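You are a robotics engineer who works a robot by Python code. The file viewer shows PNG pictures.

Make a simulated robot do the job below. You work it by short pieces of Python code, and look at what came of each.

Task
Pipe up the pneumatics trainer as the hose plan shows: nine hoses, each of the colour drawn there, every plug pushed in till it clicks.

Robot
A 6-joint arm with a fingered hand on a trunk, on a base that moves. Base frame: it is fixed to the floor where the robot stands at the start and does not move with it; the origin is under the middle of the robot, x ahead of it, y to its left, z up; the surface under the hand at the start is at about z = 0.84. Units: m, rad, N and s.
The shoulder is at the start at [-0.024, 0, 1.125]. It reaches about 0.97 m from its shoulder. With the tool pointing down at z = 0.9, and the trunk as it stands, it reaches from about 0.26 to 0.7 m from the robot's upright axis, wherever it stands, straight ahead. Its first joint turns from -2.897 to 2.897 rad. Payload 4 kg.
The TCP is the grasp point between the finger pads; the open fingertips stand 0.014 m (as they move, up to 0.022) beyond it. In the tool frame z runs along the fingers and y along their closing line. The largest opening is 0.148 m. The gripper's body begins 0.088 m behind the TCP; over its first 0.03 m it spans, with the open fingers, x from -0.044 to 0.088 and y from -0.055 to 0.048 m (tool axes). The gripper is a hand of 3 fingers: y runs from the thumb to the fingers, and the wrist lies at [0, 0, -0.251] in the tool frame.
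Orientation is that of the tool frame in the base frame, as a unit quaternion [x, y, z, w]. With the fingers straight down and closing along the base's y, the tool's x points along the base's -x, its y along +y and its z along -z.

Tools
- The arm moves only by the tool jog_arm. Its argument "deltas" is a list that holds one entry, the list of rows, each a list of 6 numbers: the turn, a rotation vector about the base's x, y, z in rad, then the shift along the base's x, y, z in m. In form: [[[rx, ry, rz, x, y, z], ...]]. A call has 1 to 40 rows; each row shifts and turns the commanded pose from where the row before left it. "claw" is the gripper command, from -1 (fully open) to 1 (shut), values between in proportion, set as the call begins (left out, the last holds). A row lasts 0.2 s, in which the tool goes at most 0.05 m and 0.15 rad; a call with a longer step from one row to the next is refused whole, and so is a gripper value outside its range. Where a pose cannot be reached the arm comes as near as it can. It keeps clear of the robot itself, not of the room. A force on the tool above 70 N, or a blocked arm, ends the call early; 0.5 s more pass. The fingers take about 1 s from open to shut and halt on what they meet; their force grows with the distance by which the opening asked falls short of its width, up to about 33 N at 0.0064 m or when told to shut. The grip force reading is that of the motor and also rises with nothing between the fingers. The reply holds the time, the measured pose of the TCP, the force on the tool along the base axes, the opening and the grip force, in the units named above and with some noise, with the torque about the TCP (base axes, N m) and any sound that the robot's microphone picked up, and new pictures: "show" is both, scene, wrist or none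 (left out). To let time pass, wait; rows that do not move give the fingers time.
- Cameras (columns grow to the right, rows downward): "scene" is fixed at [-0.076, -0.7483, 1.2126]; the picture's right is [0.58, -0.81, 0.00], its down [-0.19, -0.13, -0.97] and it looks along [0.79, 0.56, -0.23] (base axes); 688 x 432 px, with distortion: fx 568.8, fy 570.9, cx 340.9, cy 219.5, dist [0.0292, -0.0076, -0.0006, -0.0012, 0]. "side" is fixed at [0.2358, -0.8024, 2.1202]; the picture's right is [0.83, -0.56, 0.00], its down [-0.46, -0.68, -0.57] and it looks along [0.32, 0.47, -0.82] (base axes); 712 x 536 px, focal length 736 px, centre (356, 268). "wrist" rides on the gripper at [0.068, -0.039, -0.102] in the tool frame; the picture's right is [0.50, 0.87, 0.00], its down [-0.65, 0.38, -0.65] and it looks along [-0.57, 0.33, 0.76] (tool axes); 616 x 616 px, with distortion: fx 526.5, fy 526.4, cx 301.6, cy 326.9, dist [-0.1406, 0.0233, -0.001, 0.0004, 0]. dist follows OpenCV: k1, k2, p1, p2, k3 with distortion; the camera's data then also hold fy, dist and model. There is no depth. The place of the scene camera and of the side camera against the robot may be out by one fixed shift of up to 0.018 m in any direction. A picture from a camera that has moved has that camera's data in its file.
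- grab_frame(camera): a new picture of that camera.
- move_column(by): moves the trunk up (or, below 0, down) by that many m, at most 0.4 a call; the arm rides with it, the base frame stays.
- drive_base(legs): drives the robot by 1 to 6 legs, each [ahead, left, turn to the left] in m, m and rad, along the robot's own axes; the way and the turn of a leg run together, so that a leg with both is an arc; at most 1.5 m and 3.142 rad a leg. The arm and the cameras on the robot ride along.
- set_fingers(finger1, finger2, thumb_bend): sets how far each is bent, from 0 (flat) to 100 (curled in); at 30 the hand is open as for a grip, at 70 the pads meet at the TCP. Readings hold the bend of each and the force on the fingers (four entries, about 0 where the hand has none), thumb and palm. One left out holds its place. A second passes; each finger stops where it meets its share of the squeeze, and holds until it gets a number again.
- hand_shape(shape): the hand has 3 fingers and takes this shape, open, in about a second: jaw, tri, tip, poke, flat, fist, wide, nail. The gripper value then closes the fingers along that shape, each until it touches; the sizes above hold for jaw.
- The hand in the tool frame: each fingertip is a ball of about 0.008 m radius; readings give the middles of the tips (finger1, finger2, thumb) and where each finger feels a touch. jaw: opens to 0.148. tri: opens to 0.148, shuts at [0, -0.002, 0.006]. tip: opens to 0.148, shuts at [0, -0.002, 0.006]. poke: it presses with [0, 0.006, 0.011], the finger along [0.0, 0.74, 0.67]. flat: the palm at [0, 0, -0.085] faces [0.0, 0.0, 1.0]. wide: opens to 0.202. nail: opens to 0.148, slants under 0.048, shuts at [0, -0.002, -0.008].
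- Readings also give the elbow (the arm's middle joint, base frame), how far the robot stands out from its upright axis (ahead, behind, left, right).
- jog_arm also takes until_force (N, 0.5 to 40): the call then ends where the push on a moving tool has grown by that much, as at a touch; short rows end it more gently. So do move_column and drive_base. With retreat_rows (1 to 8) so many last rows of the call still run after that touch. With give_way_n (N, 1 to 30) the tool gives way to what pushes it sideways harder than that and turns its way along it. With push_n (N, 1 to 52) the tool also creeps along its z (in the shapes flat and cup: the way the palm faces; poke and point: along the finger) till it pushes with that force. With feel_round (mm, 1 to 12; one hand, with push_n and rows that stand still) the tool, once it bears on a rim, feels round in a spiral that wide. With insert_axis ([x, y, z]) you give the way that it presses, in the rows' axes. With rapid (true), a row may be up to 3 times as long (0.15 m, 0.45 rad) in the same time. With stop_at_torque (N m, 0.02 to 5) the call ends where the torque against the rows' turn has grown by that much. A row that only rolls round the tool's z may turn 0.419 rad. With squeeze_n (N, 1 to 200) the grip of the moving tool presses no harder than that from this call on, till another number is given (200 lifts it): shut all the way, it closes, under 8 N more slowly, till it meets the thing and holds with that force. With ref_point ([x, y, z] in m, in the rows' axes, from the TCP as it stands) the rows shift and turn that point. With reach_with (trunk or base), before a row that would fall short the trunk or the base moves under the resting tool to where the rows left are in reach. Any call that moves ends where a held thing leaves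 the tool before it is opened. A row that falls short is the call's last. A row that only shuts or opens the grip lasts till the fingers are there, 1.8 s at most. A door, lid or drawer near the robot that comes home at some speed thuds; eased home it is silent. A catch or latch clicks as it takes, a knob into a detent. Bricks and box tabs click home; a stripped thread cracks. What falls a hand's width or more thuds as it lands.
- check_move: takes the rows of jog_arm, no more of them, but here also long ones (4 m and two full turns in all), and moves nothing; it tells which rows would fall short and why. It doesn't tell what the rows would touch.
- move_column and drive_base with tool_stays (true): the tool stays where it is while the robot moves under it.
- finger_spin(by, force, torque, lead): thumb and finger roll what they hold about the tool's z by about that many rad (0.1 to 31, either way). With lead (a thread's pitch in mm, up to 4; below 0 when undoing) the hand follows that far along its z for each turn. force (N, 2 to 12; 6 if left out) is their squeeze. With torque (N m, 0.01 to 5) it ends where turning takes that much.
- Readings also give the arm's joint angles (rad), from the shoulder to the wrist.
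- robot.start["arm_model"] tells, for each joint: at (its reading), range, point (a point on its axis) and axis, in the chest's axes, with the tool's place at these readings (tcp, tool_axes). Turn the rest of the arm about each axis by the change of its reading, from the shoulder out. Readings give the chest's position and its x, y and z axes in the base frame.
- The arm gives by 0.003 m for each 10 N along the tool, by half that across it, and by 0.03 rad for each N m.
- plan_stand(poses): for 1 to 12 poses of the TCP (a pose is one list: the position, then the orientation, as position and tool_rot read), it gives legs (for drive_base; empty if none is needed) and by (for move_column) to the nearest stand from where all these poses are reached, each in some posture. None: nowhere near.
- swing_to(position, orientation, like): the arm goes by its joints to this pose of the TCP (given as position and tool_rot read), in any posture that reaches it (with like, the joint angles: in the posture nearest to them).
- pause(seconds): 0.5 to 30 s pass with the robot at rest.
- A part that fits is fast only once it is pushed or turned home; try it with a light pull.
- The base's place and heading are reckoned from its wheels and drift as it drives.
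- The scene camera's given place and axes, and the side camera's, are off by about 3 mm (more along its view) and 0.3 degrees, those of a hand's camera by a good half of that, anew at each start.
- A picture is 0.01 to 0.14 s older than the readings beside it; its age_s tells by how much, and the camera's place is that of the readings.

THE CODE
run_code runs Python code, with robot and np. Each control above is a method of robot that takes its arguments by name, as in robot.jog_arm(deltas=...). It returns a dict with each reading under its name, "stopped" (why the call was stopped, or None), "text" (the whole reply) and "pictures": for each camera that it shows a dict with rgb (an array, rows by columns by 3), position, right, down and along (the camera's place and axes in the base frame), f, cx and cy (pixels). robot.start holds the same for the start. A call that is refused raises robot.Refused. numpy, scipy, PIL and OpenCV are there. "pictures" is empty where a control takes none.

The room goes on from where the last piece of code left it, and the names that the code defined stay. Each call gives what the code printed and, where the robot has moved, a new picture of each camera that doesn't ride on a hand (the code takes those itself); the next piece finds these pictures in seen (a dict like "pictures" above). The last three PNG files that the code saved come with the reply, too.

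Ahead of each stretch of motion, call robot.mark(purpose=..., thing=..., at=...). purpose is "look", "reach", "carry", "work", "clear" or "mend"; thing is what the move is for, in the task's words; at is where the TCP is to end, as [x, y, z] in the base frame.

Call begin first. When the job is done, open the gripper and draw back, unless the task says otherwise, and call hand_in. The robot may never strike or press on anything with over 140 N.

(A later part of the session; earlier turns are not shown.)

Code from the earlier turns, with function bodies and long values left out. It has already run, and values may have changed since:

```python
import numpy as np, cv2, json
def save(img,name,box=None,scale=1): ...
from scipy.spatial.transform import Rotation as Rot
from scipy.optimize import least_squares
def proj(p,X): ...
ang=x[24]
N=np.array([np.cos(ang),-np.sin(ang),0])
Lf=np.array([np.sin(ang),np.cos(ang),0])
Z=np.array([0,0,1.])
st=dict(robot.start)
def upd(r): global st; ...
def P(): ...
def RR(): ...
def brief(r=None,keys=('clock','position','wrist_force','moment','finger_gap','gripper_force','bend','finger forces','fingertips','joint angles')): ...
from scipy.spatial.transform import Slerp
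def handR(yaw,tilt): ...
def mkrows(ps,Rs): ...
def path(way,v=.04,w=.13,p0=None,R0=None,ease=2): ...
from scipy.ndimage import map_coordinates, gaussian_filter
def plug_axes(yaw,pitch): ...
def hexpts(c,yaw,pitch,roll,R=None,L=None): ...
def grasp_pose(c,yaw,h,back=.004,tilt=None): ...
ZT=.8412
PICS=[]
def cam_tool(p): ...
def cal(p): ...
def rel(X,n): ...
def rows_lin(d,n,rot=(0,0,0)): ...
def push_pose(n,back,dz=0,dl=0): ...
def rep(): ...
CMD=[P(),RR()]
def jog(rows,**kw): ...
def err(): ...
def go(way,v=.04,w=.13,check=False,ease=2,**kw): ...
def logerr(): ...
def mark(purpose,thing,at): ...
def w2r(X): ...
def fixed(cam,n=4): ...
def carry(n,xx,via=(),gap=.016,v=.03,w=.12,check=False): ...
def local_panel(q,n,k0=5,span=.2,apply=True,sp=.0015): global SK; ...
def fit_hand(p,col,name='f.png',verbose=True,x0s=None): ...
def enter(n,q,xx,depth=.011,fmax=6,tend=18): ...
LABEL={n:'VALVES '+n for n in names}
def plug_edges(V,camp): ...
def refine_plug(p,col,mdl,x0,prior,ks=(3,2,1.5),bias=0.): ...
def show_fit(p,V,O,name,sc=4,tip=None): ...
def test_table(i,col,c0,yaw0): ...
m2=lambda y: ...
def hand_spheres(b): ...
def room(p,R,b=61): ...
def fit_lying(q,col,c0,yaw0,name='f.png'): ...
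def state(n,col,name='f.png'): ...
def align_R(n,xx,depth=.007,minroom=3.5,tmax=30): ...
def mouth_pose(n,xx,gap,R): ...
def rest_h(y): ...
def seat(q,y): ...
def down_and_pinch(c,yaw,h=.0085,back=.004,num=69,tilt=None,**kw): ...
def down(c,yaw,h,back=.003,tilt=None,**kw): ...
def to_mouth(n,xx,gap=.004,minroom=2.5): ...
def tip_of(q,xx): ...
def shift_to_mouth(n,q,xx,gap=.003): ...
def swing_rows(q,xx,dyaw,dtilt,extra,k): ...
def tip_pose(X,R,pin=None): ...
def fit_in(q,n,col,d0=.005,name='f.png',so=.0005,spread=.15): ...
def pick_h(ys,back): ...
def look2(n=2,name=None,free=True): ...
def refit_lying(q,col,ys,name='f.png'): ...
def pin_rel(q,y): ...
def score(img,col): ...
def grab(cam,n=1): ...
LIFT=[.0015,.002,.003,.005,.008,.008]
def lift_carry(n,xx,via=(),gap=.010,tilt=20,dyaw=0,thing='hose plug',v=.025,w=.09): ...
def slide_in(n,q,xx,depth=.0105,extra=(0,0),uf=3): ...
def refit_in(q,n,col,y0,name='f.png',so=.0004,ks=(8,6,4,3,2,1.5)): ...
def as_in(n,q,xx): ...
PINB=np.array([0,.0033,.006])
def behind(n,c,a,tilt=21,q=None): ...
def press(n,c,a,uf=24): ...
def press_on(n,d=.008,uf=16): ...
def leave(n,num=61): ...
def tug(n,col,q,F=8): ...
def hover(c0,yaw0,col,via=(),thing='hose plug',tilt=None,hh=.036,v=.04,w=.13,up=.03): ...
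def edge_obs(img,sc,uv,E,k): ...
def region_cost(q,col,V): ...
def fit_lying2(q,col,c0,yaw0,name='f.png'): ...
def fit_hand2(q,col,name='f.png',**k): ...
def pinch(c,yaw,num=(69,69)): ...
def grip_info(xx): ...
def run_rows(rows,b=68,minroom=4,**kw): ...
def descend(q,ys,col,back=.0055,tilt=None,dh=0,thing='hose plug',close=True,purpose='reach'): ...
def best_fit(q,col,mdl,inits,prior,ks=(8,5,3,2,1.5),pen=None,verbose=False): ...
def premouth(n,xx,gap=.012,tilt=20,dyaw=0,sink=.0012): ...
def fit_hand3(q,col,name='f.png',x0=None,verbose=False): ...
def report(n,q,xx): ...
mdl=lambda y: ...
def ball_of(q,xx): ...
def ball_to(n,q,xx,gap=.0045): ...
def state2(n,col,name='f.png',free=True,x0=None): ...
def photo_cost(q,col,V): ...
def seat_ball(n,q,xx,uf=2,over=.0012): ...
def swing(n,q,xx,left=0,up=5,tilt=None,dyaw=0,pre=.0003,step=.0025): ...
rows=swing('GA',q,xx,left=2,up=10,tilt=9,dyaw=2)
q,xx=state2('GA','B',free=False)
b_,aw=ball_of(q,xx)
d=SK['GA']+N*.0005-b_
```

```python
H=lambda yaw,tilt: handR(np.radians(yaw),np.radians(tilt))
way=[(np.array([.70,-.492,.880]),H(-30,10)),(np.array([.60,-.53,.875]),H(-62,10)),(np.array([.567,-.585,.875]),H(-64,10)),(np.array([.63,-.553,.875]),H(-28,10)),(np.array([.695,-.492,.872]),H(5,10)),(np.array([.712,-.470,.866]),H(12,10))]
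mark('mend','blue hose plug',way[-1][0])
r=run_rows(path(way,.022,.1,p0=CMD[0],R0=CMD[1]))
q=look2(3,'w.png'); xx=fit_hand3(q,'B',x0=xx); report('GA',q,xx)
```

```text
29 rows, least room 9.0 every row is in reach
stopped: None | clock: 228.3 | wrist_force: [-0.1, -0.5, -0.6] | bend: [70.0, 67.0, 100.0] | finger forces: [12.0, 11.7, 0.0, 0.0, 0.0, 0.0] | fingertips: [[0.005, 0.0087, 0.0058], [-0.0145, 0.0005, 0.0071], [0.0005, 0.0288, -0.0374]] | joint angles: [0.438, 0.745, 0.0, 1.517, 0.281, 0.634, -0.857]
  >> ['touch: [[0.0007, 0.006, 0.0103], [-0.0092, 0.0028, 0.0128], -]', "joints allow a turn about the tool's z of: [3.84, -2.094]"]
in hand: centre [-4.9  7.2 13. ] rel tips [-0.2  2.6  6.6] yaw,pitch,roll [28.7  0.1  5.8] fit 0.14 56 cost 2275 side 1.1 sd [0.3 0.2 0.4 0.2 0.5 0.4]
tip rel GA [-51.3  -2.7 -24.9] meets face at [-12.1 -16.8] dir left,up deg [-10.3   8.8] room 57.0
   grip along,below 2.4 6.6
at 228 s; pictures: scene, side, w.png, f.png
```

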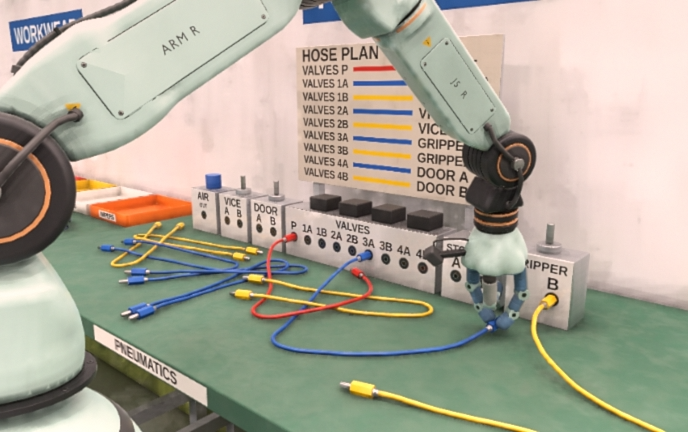

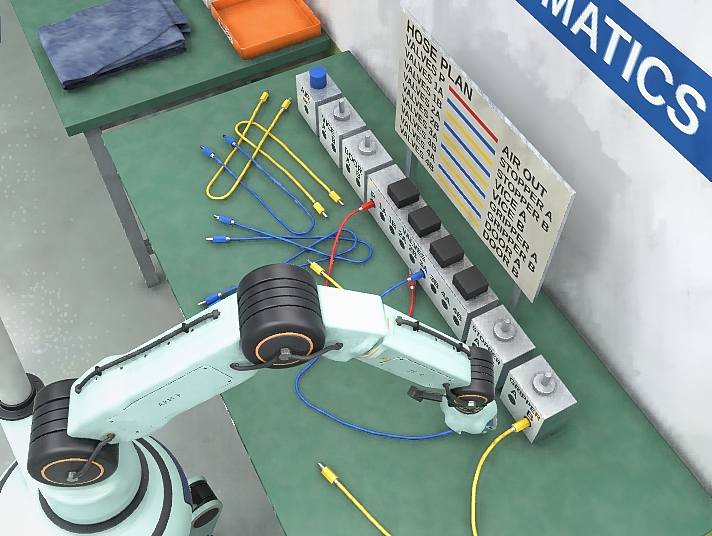

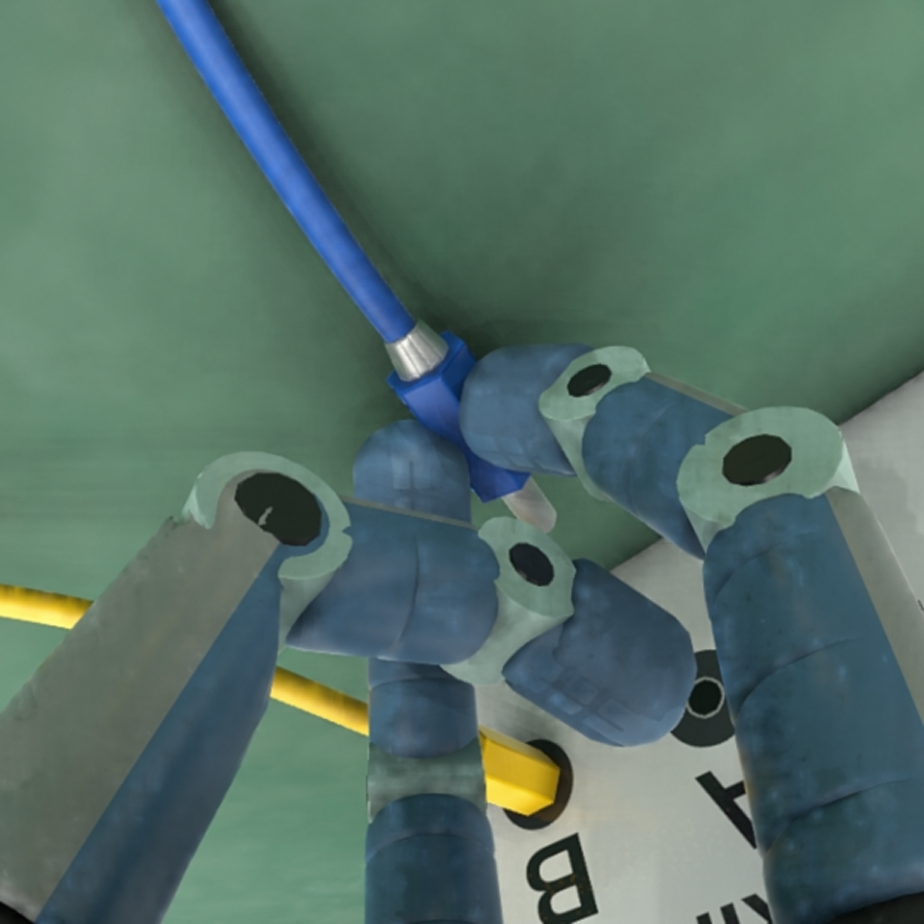

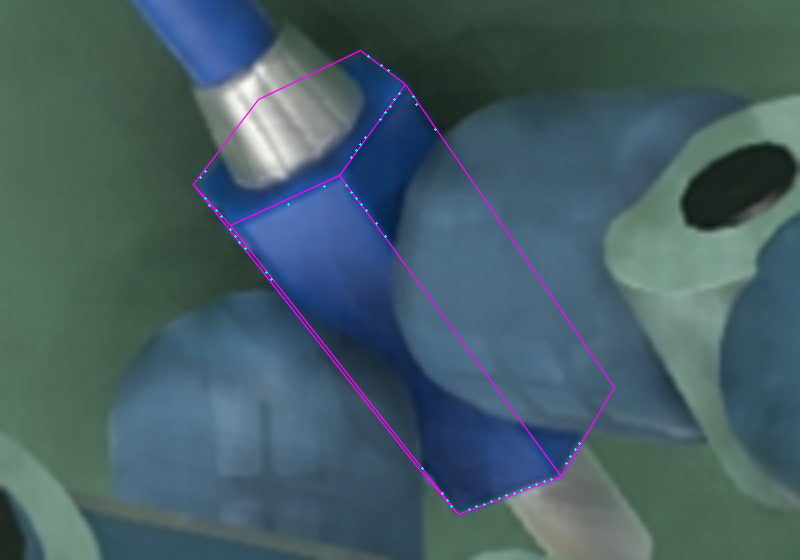

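```python
def fit_lying2(q,col,c0,yaw0,name='f.png',spread=.008,verbose=False):
    mdl=lambda y: hexpts(y[:3],y[3],y[4],y[5]); rng=np.random.default_rng(1); cand=[]
    for i in range(500):
        y0=np.r_[np.array(c0)[:2]+rng.uniform(-spread,spread,2),c0[2],yaw0+rng.normal(0,.12),rng.normal(-.03,.04),rng.normal(0,.05)]
        c_,n_=photo_cost(q,col,mdl(y0)); cand.append((c_-n_*2,y0))
    cand.sort(key=lambda t:t[0]); inits=[t[1] for t in cand[:8]]
    b=best_fit(q,col,mdl,inits,lambda y:np.tile((y[2]-c0[2])/.004*.4/2,4),verbose=verbose)
    if b is None: print('no plug found'); save(q['rgb'],name); return None
    y,O,md,sd=b[1]; y[5]=(y[5]+np.pi/6)%(np.pi/3)-np.pi/6
    print('plug',y[:3],'height',round((y[2]-ZT)*1000,1),'yaw,pitch,roll',np.degrees(y[3:]).round(1),'fit',round(md,2),len(O),'cost',b[2]); show_fit(q,mdl(y),O,name); return y
def refit_lying(q,col,ys,name='f.png'):
    mdl=lambda y: hexpts(y[:3],y[3],y[4],y[5]); a,b,_=plug_axes(ys[3],0)
    inits=[ys+np.r_[a*da+b*db,0,0,0] for da,db in ((0,0),(.002,0),(-.002,0),(0,.002),(0,-.002))]
    r=best_fit(q,col,mdl,inits,lambda y:np.tile((y[2]-ys[2])/.0012*.4/3,9)); y,O,md,sd=r[1]; show_fit(q,mdl(y),O,name)
    v=y[:3]-q['position']; y=y.copy(); z0=y[2]; y[:3]+=v*((ys[2]-y[2])/v[2])
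    print('   refit',(y[:3]*1e3).round(1),'free z off',round((z0-ys[2])*1e3,1),np.degrees(y[3:]).round(1),'fit',round(md,2),len(O)); return y
t,aw=tip_of(q,xx); c0=t-aw*.03; c0[2]=ZT+.007; yaw0=np.arctan2(aw[1],aw[0])
jog(rows_lin(-Z*.0055,2)); upd(robot.set_fingers(finger1=62,finger2=62))
q=look2(3,'w.png'); y=fit_lying2(q,'B',c0,yaw0); ys=seat(q,y)
```

```text
plug [ 0.731  -0.4736  0.8489] height 7.7 yaw,pitch,roll [-33.   -1.1   4.4] fit 0.05 98 cost 1374
   seated [ 0.7312 -0.4737  0.8487] axis height 7.5
at 230 s; pictures: scene, side, w.png, f.png
```

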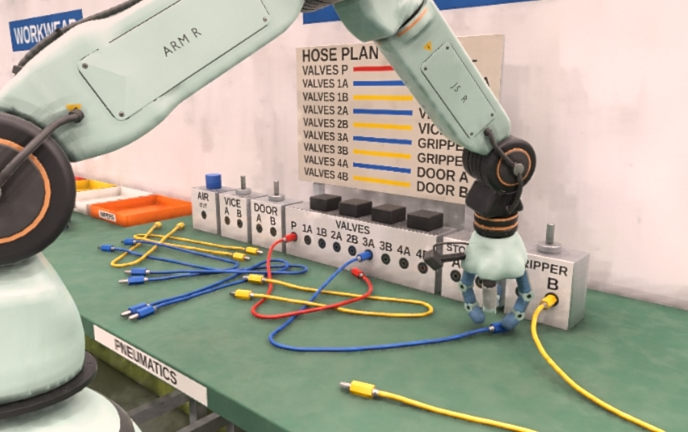

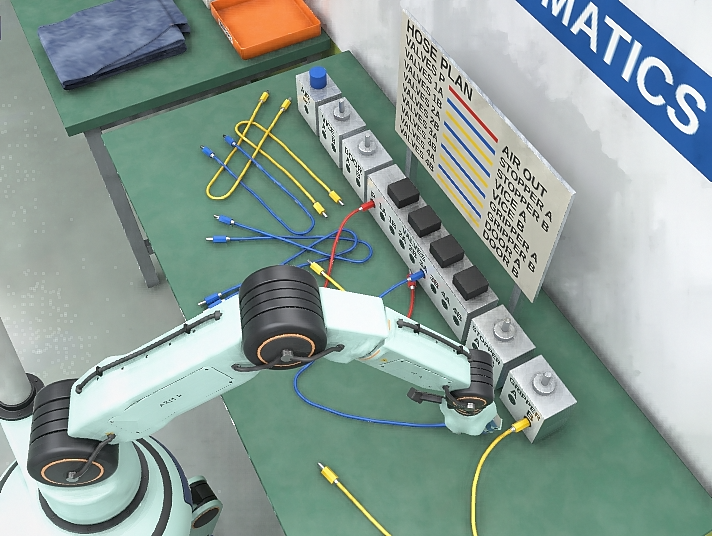

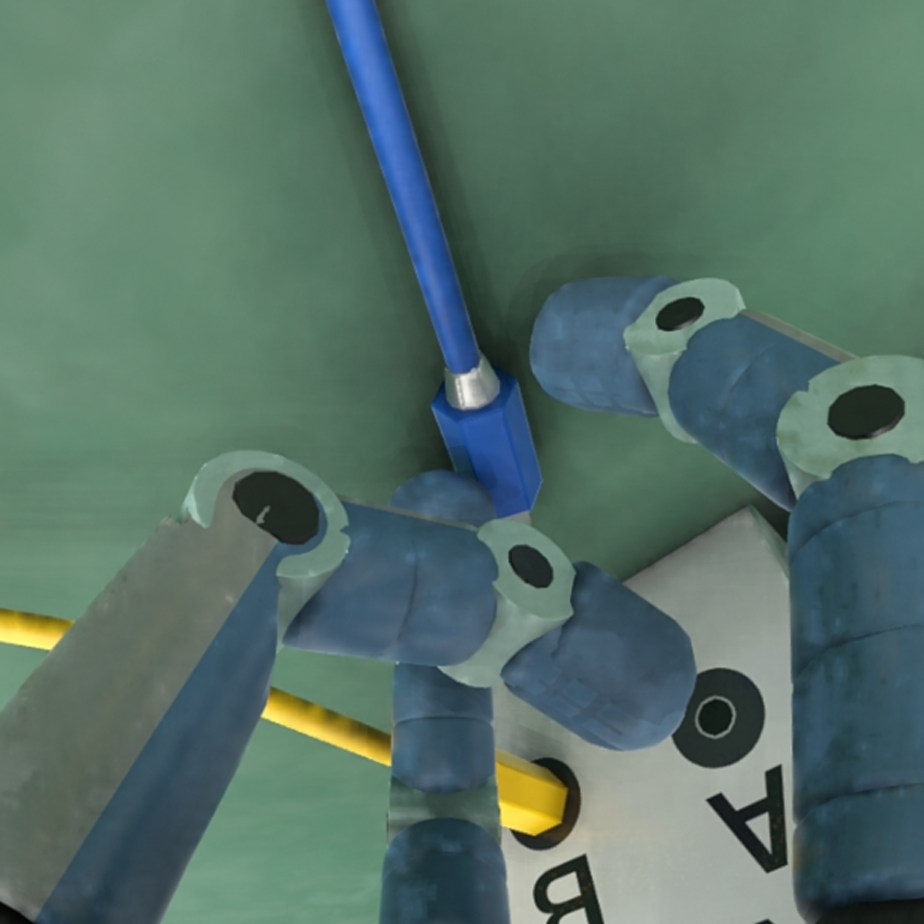

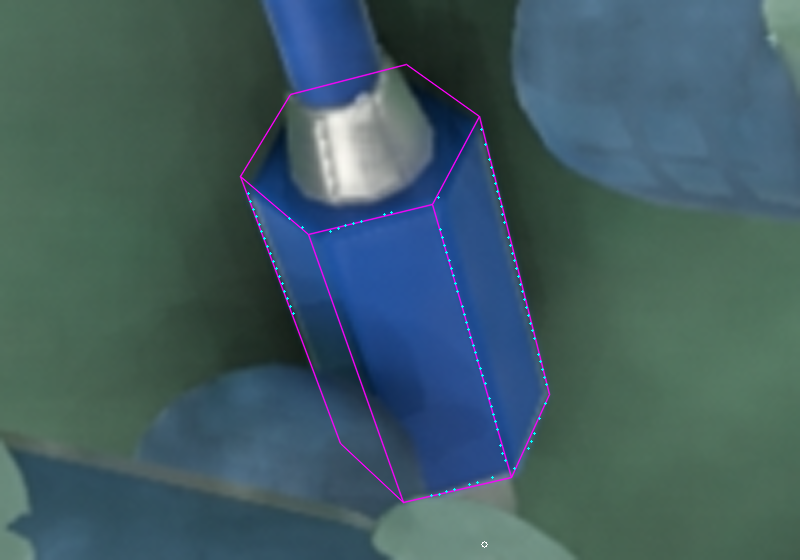

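```python
def descend(q,ys,col,back=.007,tilt=None,dh=0,thing='hose plug',close=True,purpose='reach',pre=(),num=68.5,v=.012):
    h=pick_h(ys,back)+dh; g,Rg=grasp_pose(ys[:3],ys[3],ZT+h,back,tilt); print('   h',round(h*1e3,1),'room',room(g,Rg,st['bend'][0]))
    mark(purpose,thing,g); off=(CMD[0]-q['B'])*.3
    way=[(g+off+Z*z_,Slerp([0,1],Rot.from_matrix([CMD[1],Rg]))(s_).as_matrix()) for z_,s_ in pre]+[(g+off,Rg)]
    go(way,v=v,w=.1)
    q=look2(3); y2=refit_lying(q,col,ys); y2[:2]=(y2[:2]*.65+ys[:2]*.35); y2[3]=(y2[3]+ys[3])/2; r_,Ax=pin_rel(q,y2)
    e=np.array([-back,0,h])-r_
    if e[2]>.0013 or e[2]<-.0009 or abs(e[1])>.0018 or e[0]>.0025 or e[0]<-.002:
        jog(rows_lin(e@Ax,1)+[[0]*6]); q=look2(3); y2=refit_lying(q,col,y2); r_,Ax=pin_rel(q,y2); e=np.array([-back,0,h])-r_
    if not close or abs(e[2])>.0014 or abs(e[1])>.003: print('not closing'); return q,y2,None
    pinch(y2[:3],y2[3],(num,num)); q=look2(3,free=False); xx=fit_hand3(q,col)
    if xx is not None: grip_info(xx)
    return q,y2,xx
local_panel(q,'GA')
ys[2]=ZT+.0073
q,y2,xx=descend(q,ys,'B',back=.008,tilt=np.radians(27),dh=.0003,thing='blue hose plug',purpose='mend',pre=[(.012,.35),(.010,.95)])
```

```text
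seen ['GA'] panel shift (N,L,Z) [-0.7  0.9 -0.6] res 0.2
   h 10.8 room (np.float64(50.6), 3)
   refit [ 733.7 -474.2  848.5] free z off -0.7 [-33.6  -0.7   1.5] fit 0.07 84
   pinch point (along,left,height) [-10.3  -0.1  11.4]
stopped: None | clock: 234.1 | wrist_force: [0.4, -0.9, 2.7] | bend: [68.0, 68.0, 100.0] | finger forces: [6.5, 7.8, 0.0, 0.1, 0.1, 0.0] | fingertips: [[0.0111, 0.0048, 0.0059], [-0.011, 0.0053, 0.006], [-0.0001, 0.0275, -0.0378]]
  >> ['mean force: [0.46, -0.29, 1.11]', 'touch: [[0.0066, 0.0026, 0.0079], [-0.0079, 0.0043, 0.0083], -]']
in hand: centre [ 0.1 13.4 14.2] rel tips [0.1 8.4 8.3] yaw,pitch,roll [ 0.5 26.7  0.8] fit 0.06 43 cost 1129 side 0.2 sd [0.6 0.6 1.2 0.6 0.5 1.9]
   grip along,below 11.2 3.6
at 234 s; pictures: scene, side, f.png
```

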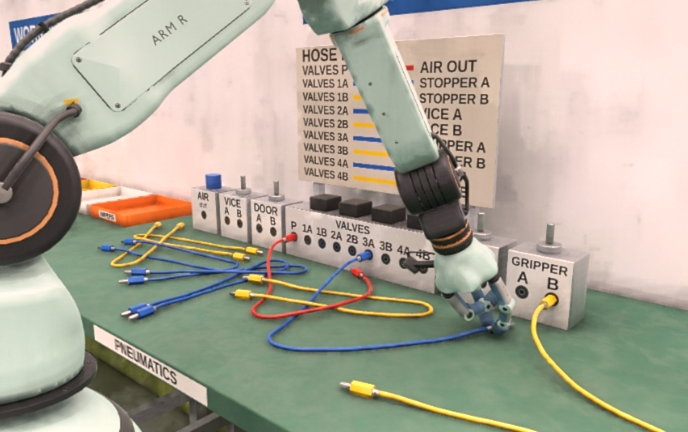

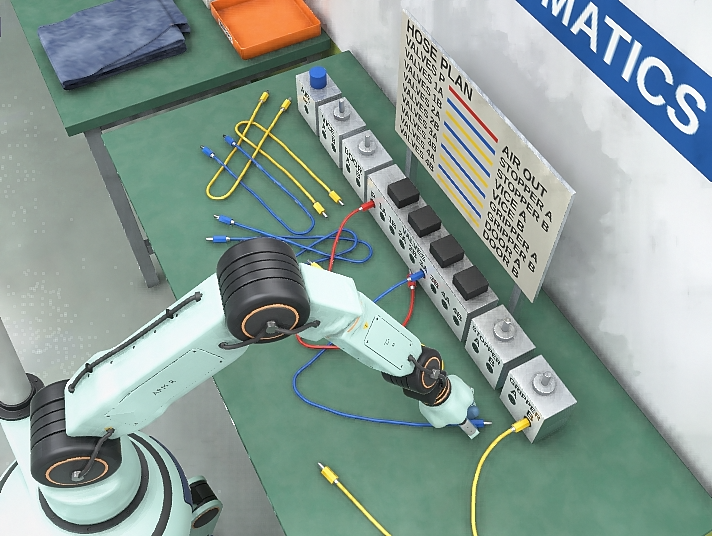

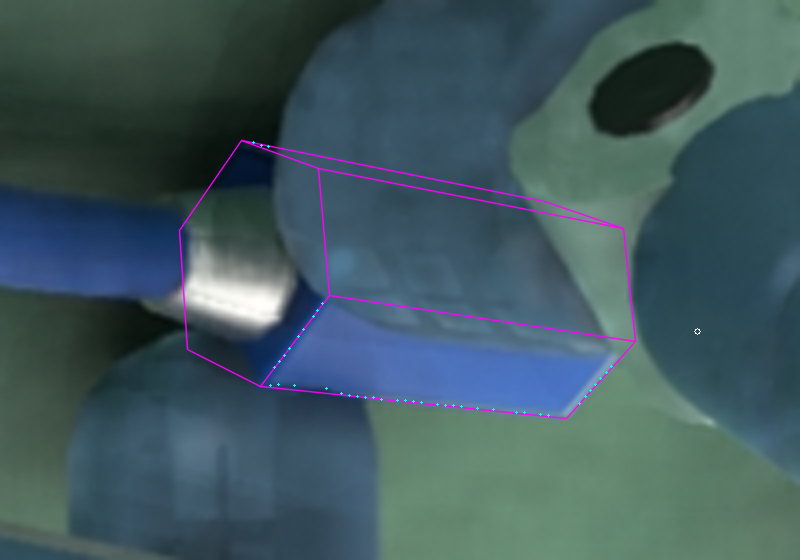

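```python
upd(robot.set_fingers(finger1=65,finger2=65))
a_,b_,_=plug_axes(y2[3],0); jog(rows_lin(a_*.0035-Z*.0008,1))
pinch(y2[:3],y2[3],(69,69)); q=look2(3,free=False); xx=fit_hand3(q,'B'); grip_info(xx)
```

```text
stopped: None | clock: 236.9 | wrist_force: [1.0, -0.7, 4.3] | bend: [67.0, 67.0, 100.0] | finger forces: [12.4, 12.4, 0.1, 0.0, 0.0, 0.0] | fingertips: [[0.013, 0.0039, 0.0065], [-0.0115, 0.004, 0.0071], [-0.0001, 0.0275, -0.0378]]
  >> ['mean force: [0.55, -0.58, 3.0]', 'touch: [[0.0074, 0.0038, 0.0098], [-0.0066, 0.0026, 0.0104], -]']
in hand: centre [-0.1  9.3 13. ] rel tips [-0.9  5.3  6.2] yaw,pitch,roll [ 0.5 27.1 -1. ] fit 0.08 70 cost 1174 side -0.8 sd [0.3 0.2 0.4 0.2 0.2 0.8]
   grip along,below 7.6 3.2
at 237 s; pictures: scene, side, f.png
```

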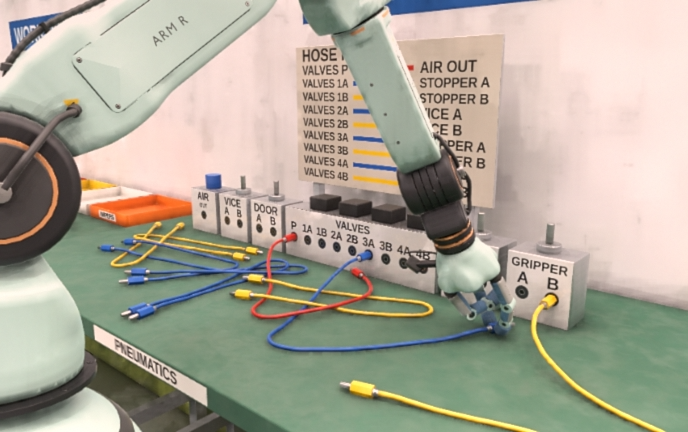

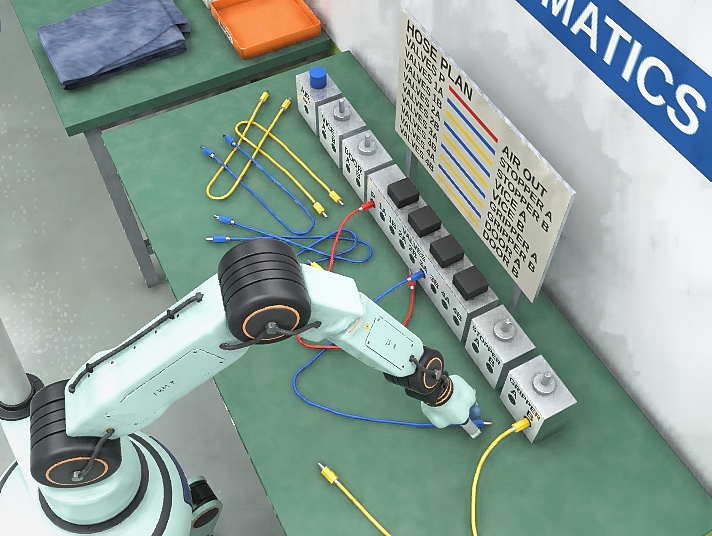

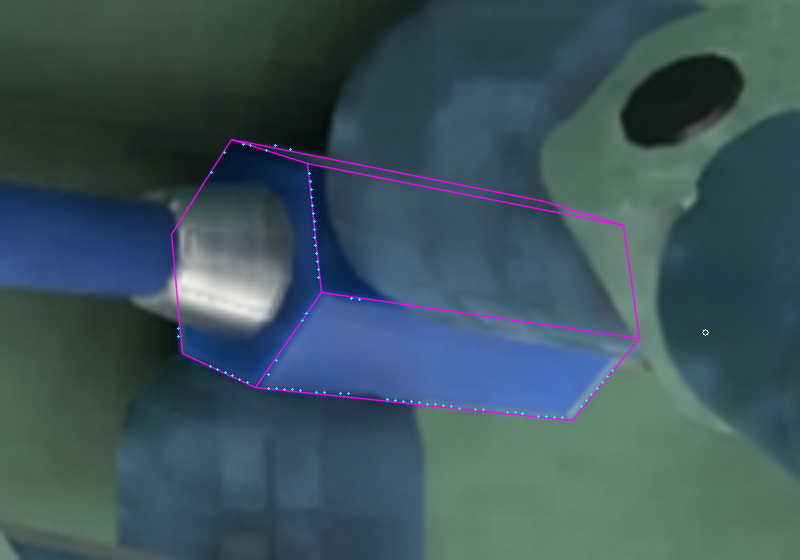

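```python
def premouth(n,xx,gap=.010,tilt=22,dyaw=0,sink=.0025,droop=5):
    Rt=handR(-ang+np.radians(dyaw),np.radians(tilt)); xa=xx.copy(); u=plug_axes(np.pi/2+xx[3],xx[4])[2]
    xa[:3]+=u*sink; xa[4]-=np.radians(droop); a=plug_axes(np.pi/2+xa[3],xa[4])[0]
    return SK[n]-N*(gap+.003)-Rt@(xa[:3]+.027*a),Rt
pe,Rt=premouth('GA',xx,dyaw=-7)
p0=CMD[0]+Z*sum(LIFT[:5])
mark('carry','blue hose plug to '+LABEL['GA'],pe)
r=run_rows([[0,0,0,0,0,z] for z in LIFT[:5]]+path([(pe-N*.012-Z*.003,Slerp([0,1],Rot.from_matrix([CMD[1],Rt]))(.7).as_matrix()),(pe,Rt)],.012,.07,p0=p0,R0=CMD[1]))
q,xx=state2('GA','B',x0=xx)
```

```text
13 rows, least room 32.4 every row is in reach
stopped: None | clock: 240.0 | wrist_force: [0.6, 1.0, -0.3] | bend: [68.0, 68.0, 100.0] | finger forces: [10.1, 10.5, 0.1, 0.1, 0.0, 0.0] | fingertips: [[0.0107, 0.0029, 0.0068], [-0.0098, 0.0045, 0.0051], [-0.0001, 0.0275, -0.0378]] | joint angles: [0.403, 0.67, 0.0, 1.618, 0.335, 0.368, -0.443]
  >> ['touch: [[0.0073, 0.0027, 0.0101], [-0.0066, 0.004, 0.0106], -]', "joints allow a turn about the tool's z of: [3.491, -2.618]"]
   seen ['SB'] panel shift (N,L,Z) [ 0.1 -0.4  0. ] res 0.0
in hand: centre [-0.5  8.6 14.3] rel tips [-0.9  4.9  8.3] yaw,pitch,roll [-1.6 22.5  0.2] fit 0.07 49 cost 1734 side -1.1 sd [0.3 0.2 0.5 0.2 0.3 0.5]
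tip rel GA [-10.7   3.4   0.4] meets face at [2.4 0.3] dir left,up deg [-5.3 -0.4] room 33.6
   grip along,below 7.7 5.9
   ball rel [-13.7   3.6   0.4]
at 240 s; pictures: scene, side, f.png
```

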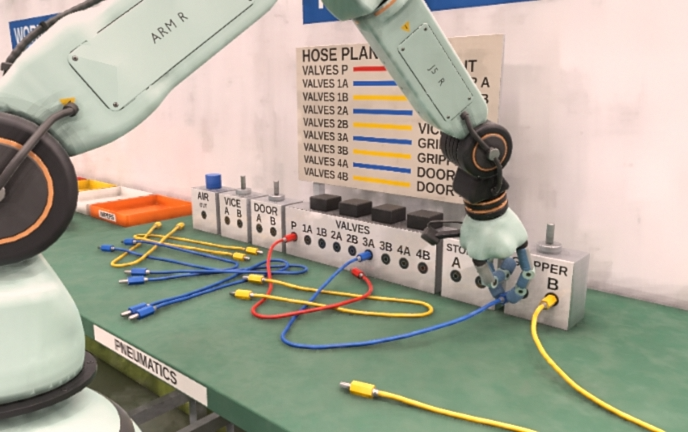

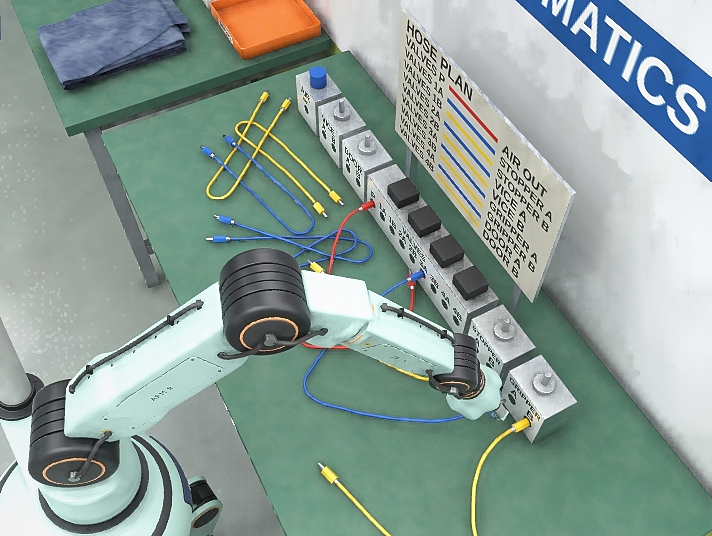

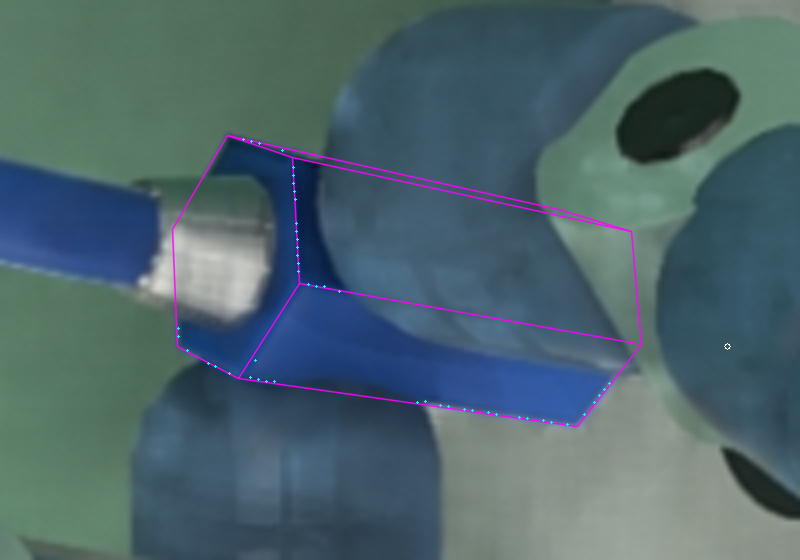

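```python
def slide_in(n,q,xx,depth=.0105,uf=3,turn=True,lead=.15,gap=.0025,tmin=12):
    t,aw=tip_of(q,xx); tl=q['Rt'].T@(t-q['T']); l0,u0=np.arctan2(aw@Lf,aw@N),np.arcsin(aw[2]); t0=np.arcsin(np.hypot(*CMD[1][:2,2]))
    du=min(u0,t0-np.radians(tmin)) if turn else 0; dl=-l0 if turn else 0
    Rr=Rot.from_rotvec(Z*dl).as_matrix(); Rr=Rot.from_rotvec(Lf*du).as_matrix()@Rr; R1=Rr@CMD[1]
    m=SK[n]-N*gap+Lf*dl*lead*.035+Z*du*-lead*.035; T0=CMD[0]+CMD[1]@tl; p1=T0+(m-t)-R1@tl
    rows=path([(p1,R1)],.004,.035,p0=CMD[0],R0=CMD[1],ease=0); d=depth+gap; rows+=rows_lin(N*d,int(np.ceil(d/.0026)))
    print('   turn',np.degrees([dl,du]).round(1),'room at depth',room(p1+N*d,R1,68)[0])
    mark('work','plug into '+LABEL[n],p1+N*d); p0=CMD[0].copy()
    r=jog(rows,until_force=uf); brief(keys=('clock','wrist_force','bend','finger forces','fingertips'))
    print('   past the mouth by',(((P()+RR()@tl)-(T0+(m-t))-N*gap)@np.array([N,Lf,Z]).T*1e3).round(1))
slide_in('GA',q,xx)
q,xx=state2('GA','B',x0=xx,free=False)
```

```text
turn [ 5.3 -0.4] room at depth 12.8
stopped: stopped in row 9: the force on the tool changed by as much as was asked; the commanded pose now lies on the row's line, as far along as the tool got | clock: 242.4 | wrist_force: [0.0, -0.5, -0.3] | bend: [69.0, 69.0, 100.0] | finger forces: [11.8, 12.7, 0.0, 0.0, 0.1, 0.0] | fingertips: [[0.0105, 0.0016, 0.006], [-0.0107, 0.0019, 0.0061], [-0.0001, 0.0275, -0.0378]]
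  >> ['touch: [[0.0063, 0.0019, 0.0105], [-0.0062, 0.0037, 0.0126], -]', "joints allow a turn about the tool's z of: [3.491, -2.443]", "stopped in row 9: the force on the tool changed by as much as was asked; the commanded pose now lies on the row's line, as far along as the tool got"]
   past the mouth by [ 7.6 -0.1  0.8]
   seen ['SB'] panel shift (N,L,Z) [ 0.8 -0.4  0.2] res 0.1
in hand: centre [-0.1  6.5 13.3] rel tips [-0.   4.8  7.3] yaw,pitch,roll [-2.4 22.  -0.4] fit 0.1 50 cost 1590 side -0.2 sd [0.2 0.1 0.3 0.2 0.3 0.6]
tip rel GA [4.7 0.4 0.3] meets face at [0.4 0.2] dir left,up deg [0.6 0.2] room 15.5
   grip along,below 7.2 4.9
   ball rel [1.8 0.4 0.3]
at 242 s; pictures: scene, side, f.png
```

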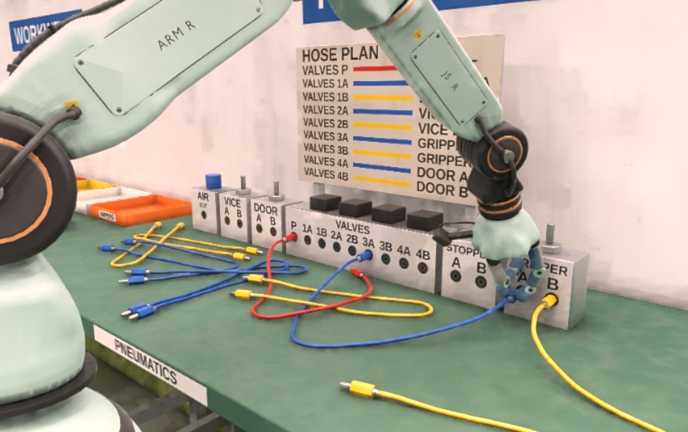

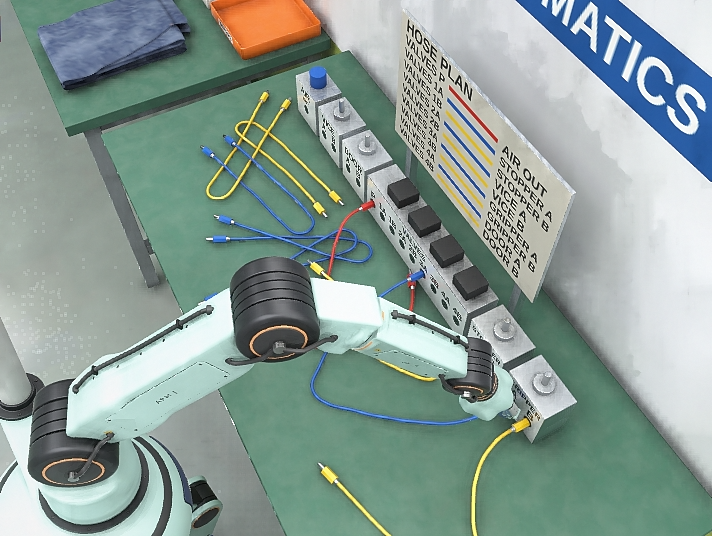

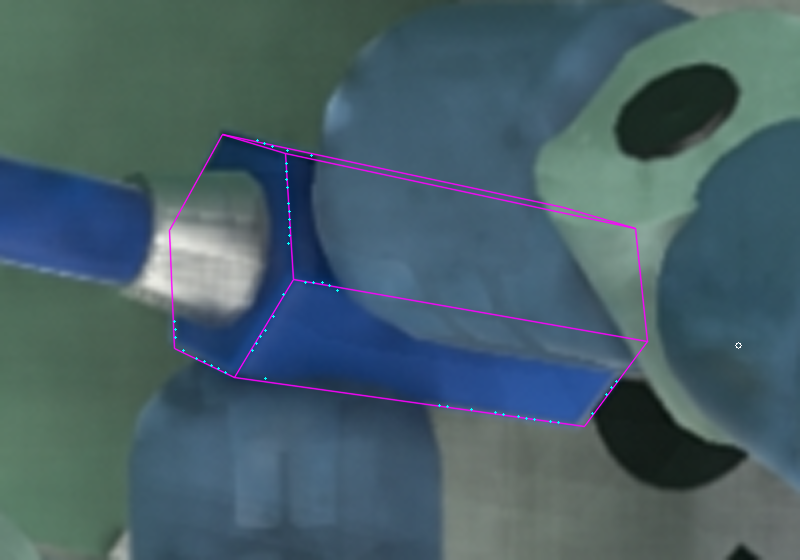

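```python
def refit_in(q,n,col,y0,name='f.png',so=.0004,ks=(6,4,3,2,1.5),wide=True):
    cen=lambda y: SK[n]+Lf*y[4]+Z*y[5]+plug_axes(-ang+y[1],y[2])[0]*(y[0]-.030)
    mdl=lambda y: hexpts(cen(y),-ang+y[1],y[2],y[3]); rng=np.random.default_rng(2); cand=[]
    for i in range(300):
        y_=np.array(y0)+np.r_[rng.normal(0,.0012),rng.normal(0,.13 if wide else .02),rng.normal(.07,.07) if wide else rng.normal(0,.02),rng.normal(0,.12),rng.normal(0,.0004,2)]
        c_,n_=photo_cost(q,col,mdl(y_)); cand.append((c_-2*n_,y_))
    cand.sort(key=lambda t:t[0])
    b=best_fit(q,col,mdl,[np.array(y0)]+[t[1] for t in cand[:7]],lambda y:np.tile([y[4]/so*.1,y[5]/so*.1],16),ks=ks,pen=lambda y:(y[4]**2+y[5]**2)/.0007**2)
    y,O,md,sd=b[1]; y[3]=(y[3]+np.pi/6)%(np.pi/3)-np.pi/6
    print(n,'depth',round(y[0]*1e3,1),'left,up,roll',np.degrees(y[1:4]).round(1),'off',(y[4:]*1e3).round(1),'fit',round(md,2),len(O))
    show_fit(q,mdl(y),O,name); return y,cen(y),plug_axes(-ang+y[1],y[2])[0]
def let_go(n,col,q,xx):
    y=as_in(n,q,xx); mark('work','plug into '+LABEL[n],P())
    upd(robot.set_fingers(finger1=65,finger2=65)); rep()
    q=look2(3); local_panel(q,n); y,c,a=refit_in(q,n,col,y); return q,y,c,a
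q,y,c,a=let_go('GA','B',q,xx)
```

```text
tips rel [-25.7  -0.8   8.8] thumb [-25.2  -0.8  58. ] F(N,L,Z) [ 0.2 -0.3  0.8]
   seen ['SB'] panel shift (N,L,Z) [ 0.2 -0.2  0.1] res 0.0
GA depth 5.1 left,up,roll [-2.7  8.3  4.1] off [ 1.1 -0.2] fit 0.07 82
at 244 s; pictures: scene, side, f.png
```

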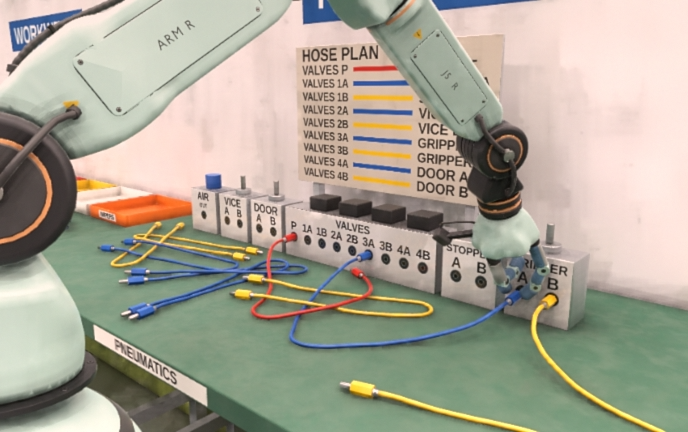

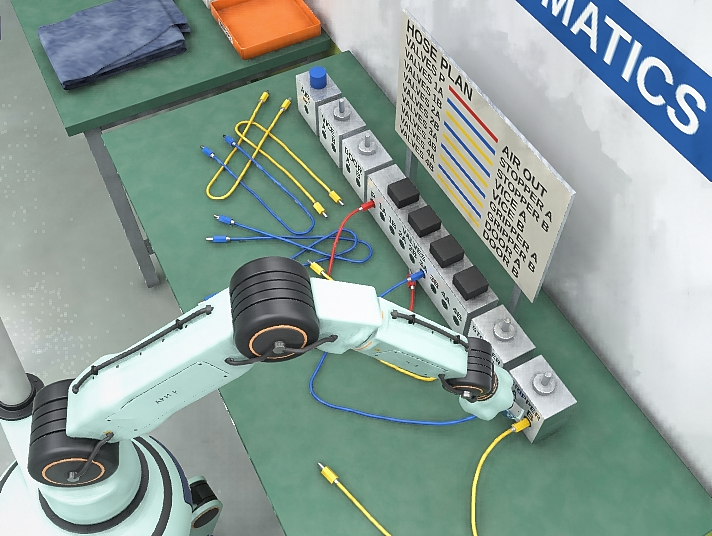

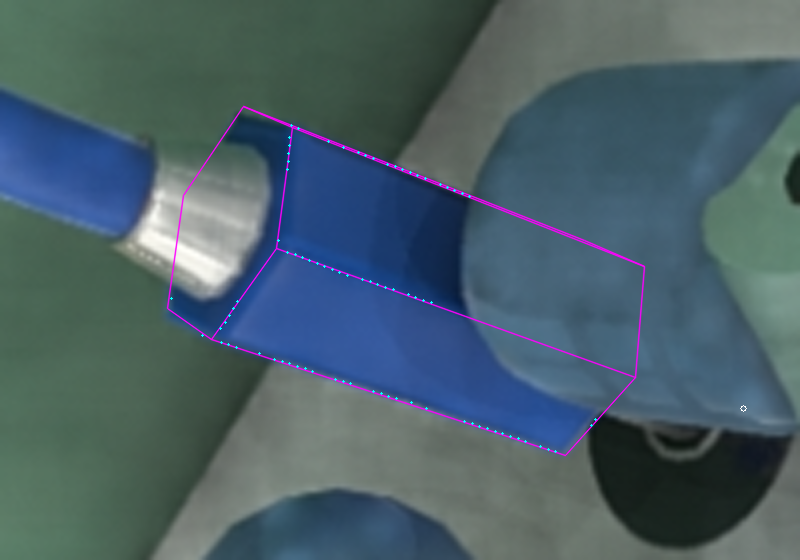

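```python
def press(n,c,a,uf=26,over=.0125):
    rear=rel(c-a*.014,n); t=rel(CMD[0]+CMD[1]@PINB,n); R1=handR(-ang,np.arcsin(np.hypot(*CMD[1][:2,2])))
    rv=Rot.from_matrix(R1@CMD[1].T).as_rotvec(); lev=-Lf*t[1]-Z*(t[2]+.0005)
    k=max(2,int(np.ceil(np.linalg.norm(lev)/.0035))); dpin=(CMD[1]-R1)@PINB
    rows=rows_lin(a*.003,1)+rows_lin(N*.003+lev-(a-N*(a@N))*.003+dpin,k,rv); rest=-.0356-(t[0]+.006)+over
    rows+=rows_lin(N*rest,int(np.ceil(rest/.0028)))+[[0]*6]
    mark('work','plug into '+LABEL[n],CMD[0]+lev+N*(-.0356-t[0]))
    r=jog(rows,until_force=uf); brief(keys=('clock','wrist_force','bend','finger forces','fingertips')); rep()
    return 'snap' in r['text']
behind('GA',c,a,tilt=22,q=q)
ok=press('GA',c,a); print(ok)
```

```text
room [np.float64(29.4), np.float64(31.9)]
   tips rel [-47.1   2.5  -8.6] thumb [-43.    4.8  43.5] F(N,L,Z) [-2.5  0.6  0.9]
stopped: None | clock: 249.4 | wrist_force: [-17.6, 0.9, -0.1] | bend: [71.0, 71.0, 100.0] | finger forces: [13.4, 3.8, 0.1, 0.1, 0.0, 0.0] | fingertips: [[0.0089, 0.0002, 0.0028], [-0.0074, 0.0004, 0.0046], [0.0003, 0.0282, -0.0393]]
  >> ['touch: [[0.0078, 0.0053, 0.0054], [-0.0085, 0.0048, 0.0056], -]', "joints allow a turn about the tool's z of: [3.665, -2.269]", 'heard: snap']
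   tips rel [-33.6   1.4  -1.3] thumb [-23.6   1.   48.9] F(N,L,Z) [-17.6  -1.   -0.1]
True
at 249 s; pictures: scene, side
```

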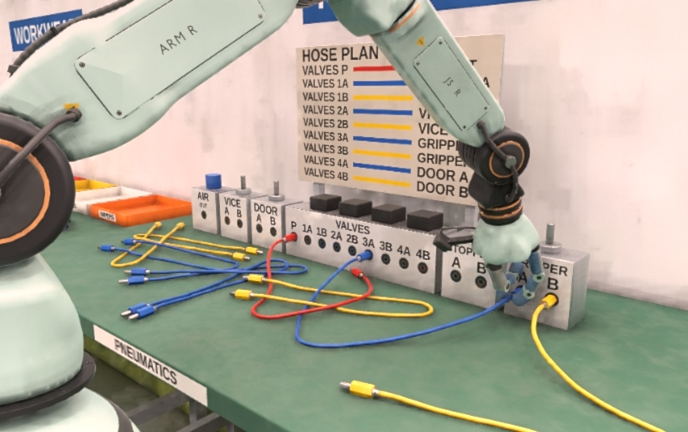

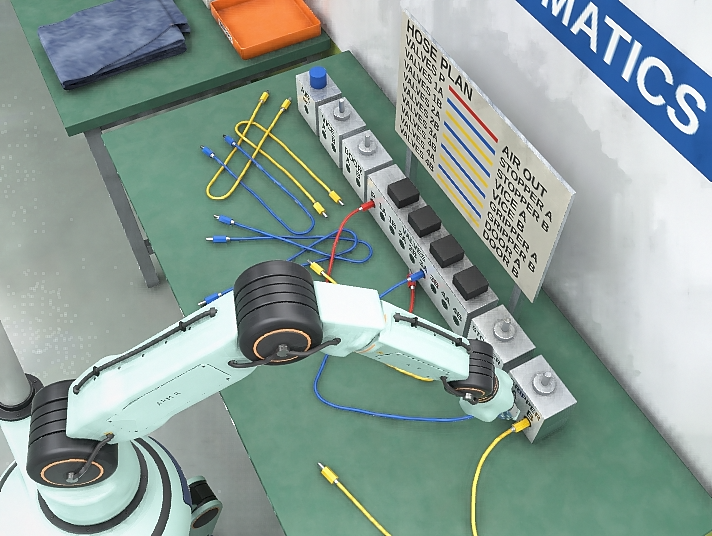

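```python
def leave(n,num=61):
    d=-.0425-rel(CMD[0]+CMD[1]@PINB,n)[0]; mark('clear','plug in '+LABEL[n],CMD[0]+N*d)
    r=jog(rows_lin(N*d,3))
    if r['stopped']:
        print(r['stopped']); d=-.0425-rel(CMD[0]+CMD[1]@PINB,n)[0]
        if d<-.005: jog(rows_lin(N*d,1))
    if 'heard' in r['text']: print([l for l in r['text'].split('\n') if 'heard' in l])
    upd(robot.set_fingers(finger1=num,finger2=num)); rep()
def seat_check(q,n,col,name='f.png'):
    """depth of a straight plug, with the panel fixed on the visible arc of this socket's own ring"""
    X=SK[n]; g=gaussian_filter(q['rgb'].astype(np.float32).mean(2),.5); sc=score(q['rgb'],col); th=np.linspace(0,2*np.pi,90,endpoint=False); y=np.zeros(2)
    for it,sp in enumerate((.003,.002,.0012)):
        rs=np.linspace(.011-sp,.011+sp,33); ring=lambda r: proj(q,X+np.outer(y[0]+r*np.cos(th),Lf)+np.outer(y[1]+r*np.sin(th),Z))
        U=[ring(r) for r in rs]; prof=np.array([map_coordinates(g,[u[:,1],u[:,0]],order=1) for u in U]); sat=np.ptp(q['rgb'][U[-1][:,1].astype(int),U[-1][:,0].astype(int)].astype(int),axis=1)
        lo,hi=prof[:3].mean(0),prof[-3:].mean(0); ok=(hi-lo>35)&(lo<55)&(sat<22)
        er=np.array([np.interp((lo[j]+hi[j])/2,np.maximum.accumulate(prof[:,j]),rs) for j in np.where(ok)[0]])-.011
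        A=np.c_[np.cos(th[ok]),np.sin(th[ok])]; o=least_squares(lambda v:(A@v-er)*1e3,[0,0],loss='cauchy',f_scale=.15,x_scale=.001); y=y+o.x
    X=X+Lf*y[0]+Z*y[1]
    mdl=lambda v: hexpts(X+N*(v[0]-.03)+Lf*v[4]+Z*v[5],-ang+v[1],v[2],v[3])
    b=best_fit(q,col,mdl,[np.r_[d_,0,0,r_,0,0] for d_ in (.012,.014,.016) for r_ in (0,.25,-.25)],lambda v:np.tile([v[1]/.01,v[2]/.01,v[4]/.0002,v[5]/.0002],9)*.13,ks=(6,4,3,2,1.5))
    v,O,md,sd=b[1]; print(n,'ring pts',ok.sum(),'shift',(y*1e3).round(1),'DEPTH',round(v[0]*1e3,2),np.degrees(v[1:4]).round(1),(v[4:]*1e3).round(2),'fit',round(md,2),len(O)); show_fit(q,mdl(v),O,name); return v[0]
leave('GA',62)
q=look2(3); local_panel(q,'GA'); seat_check(q,'GA','B')
for i in range(len(PICS)):
    if abs(rel(PICS[i]['st']['position'],'3A')[1])<.01 and -.06<rel(PICS[i]['st']['position'],'3A')[0]<-.045 and PICS[i]['st']['fingertips'][0][0]>.017:
        qq=cal(PICS[i]); print(i); local_panel(qq,'3A'); seat_check(qq,'3A','B','e.png')
qr=cal(PICS[62]); local_panel(qr,'P'); seat_check(qr,'P','R','g.png')
```

```text
stopped in row 3: the held thing left the tool; the commanded pose is now the measured one
   tips rel [-34.    0.3   2.7] thumb [-35.9   0.1  51.2] F(N,L,Z) [-0.7 -0.2 -0.2]
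   seen ['SB'] panel shift (N,L,Z) [0.7 0.  0.2] res 0.1
GA ring pts 38 shift [0.1 0.1] DEPTH 16.29 [-0.9 -0.3 -3.1] [-0.14  0.04] fit 0.09 82
77
   seen ['2B', '4B', 'SA'] panel shift (N,L,Z) [-1.3  0.5  1. ] res 0.2
3A ring pts 38 shift [-0.   0.1] DEPTH 15.91 [-0.4  0.4  6.5] [ 0.31 -0.03] fit 0.1 77
   seen ['DB', '2A', '2B'] panel shift (N,L,Z) [-0.1  0.9 -0.6] res 0.1
P ring pts 45 shift [-0.   0.1] DEPTH 13.93 [ 1.5  0.1 14.5] [0.85 1.79] fit 0.11 124
at 252 s; pictures: scene, side, f.png, e.png, g.png
```

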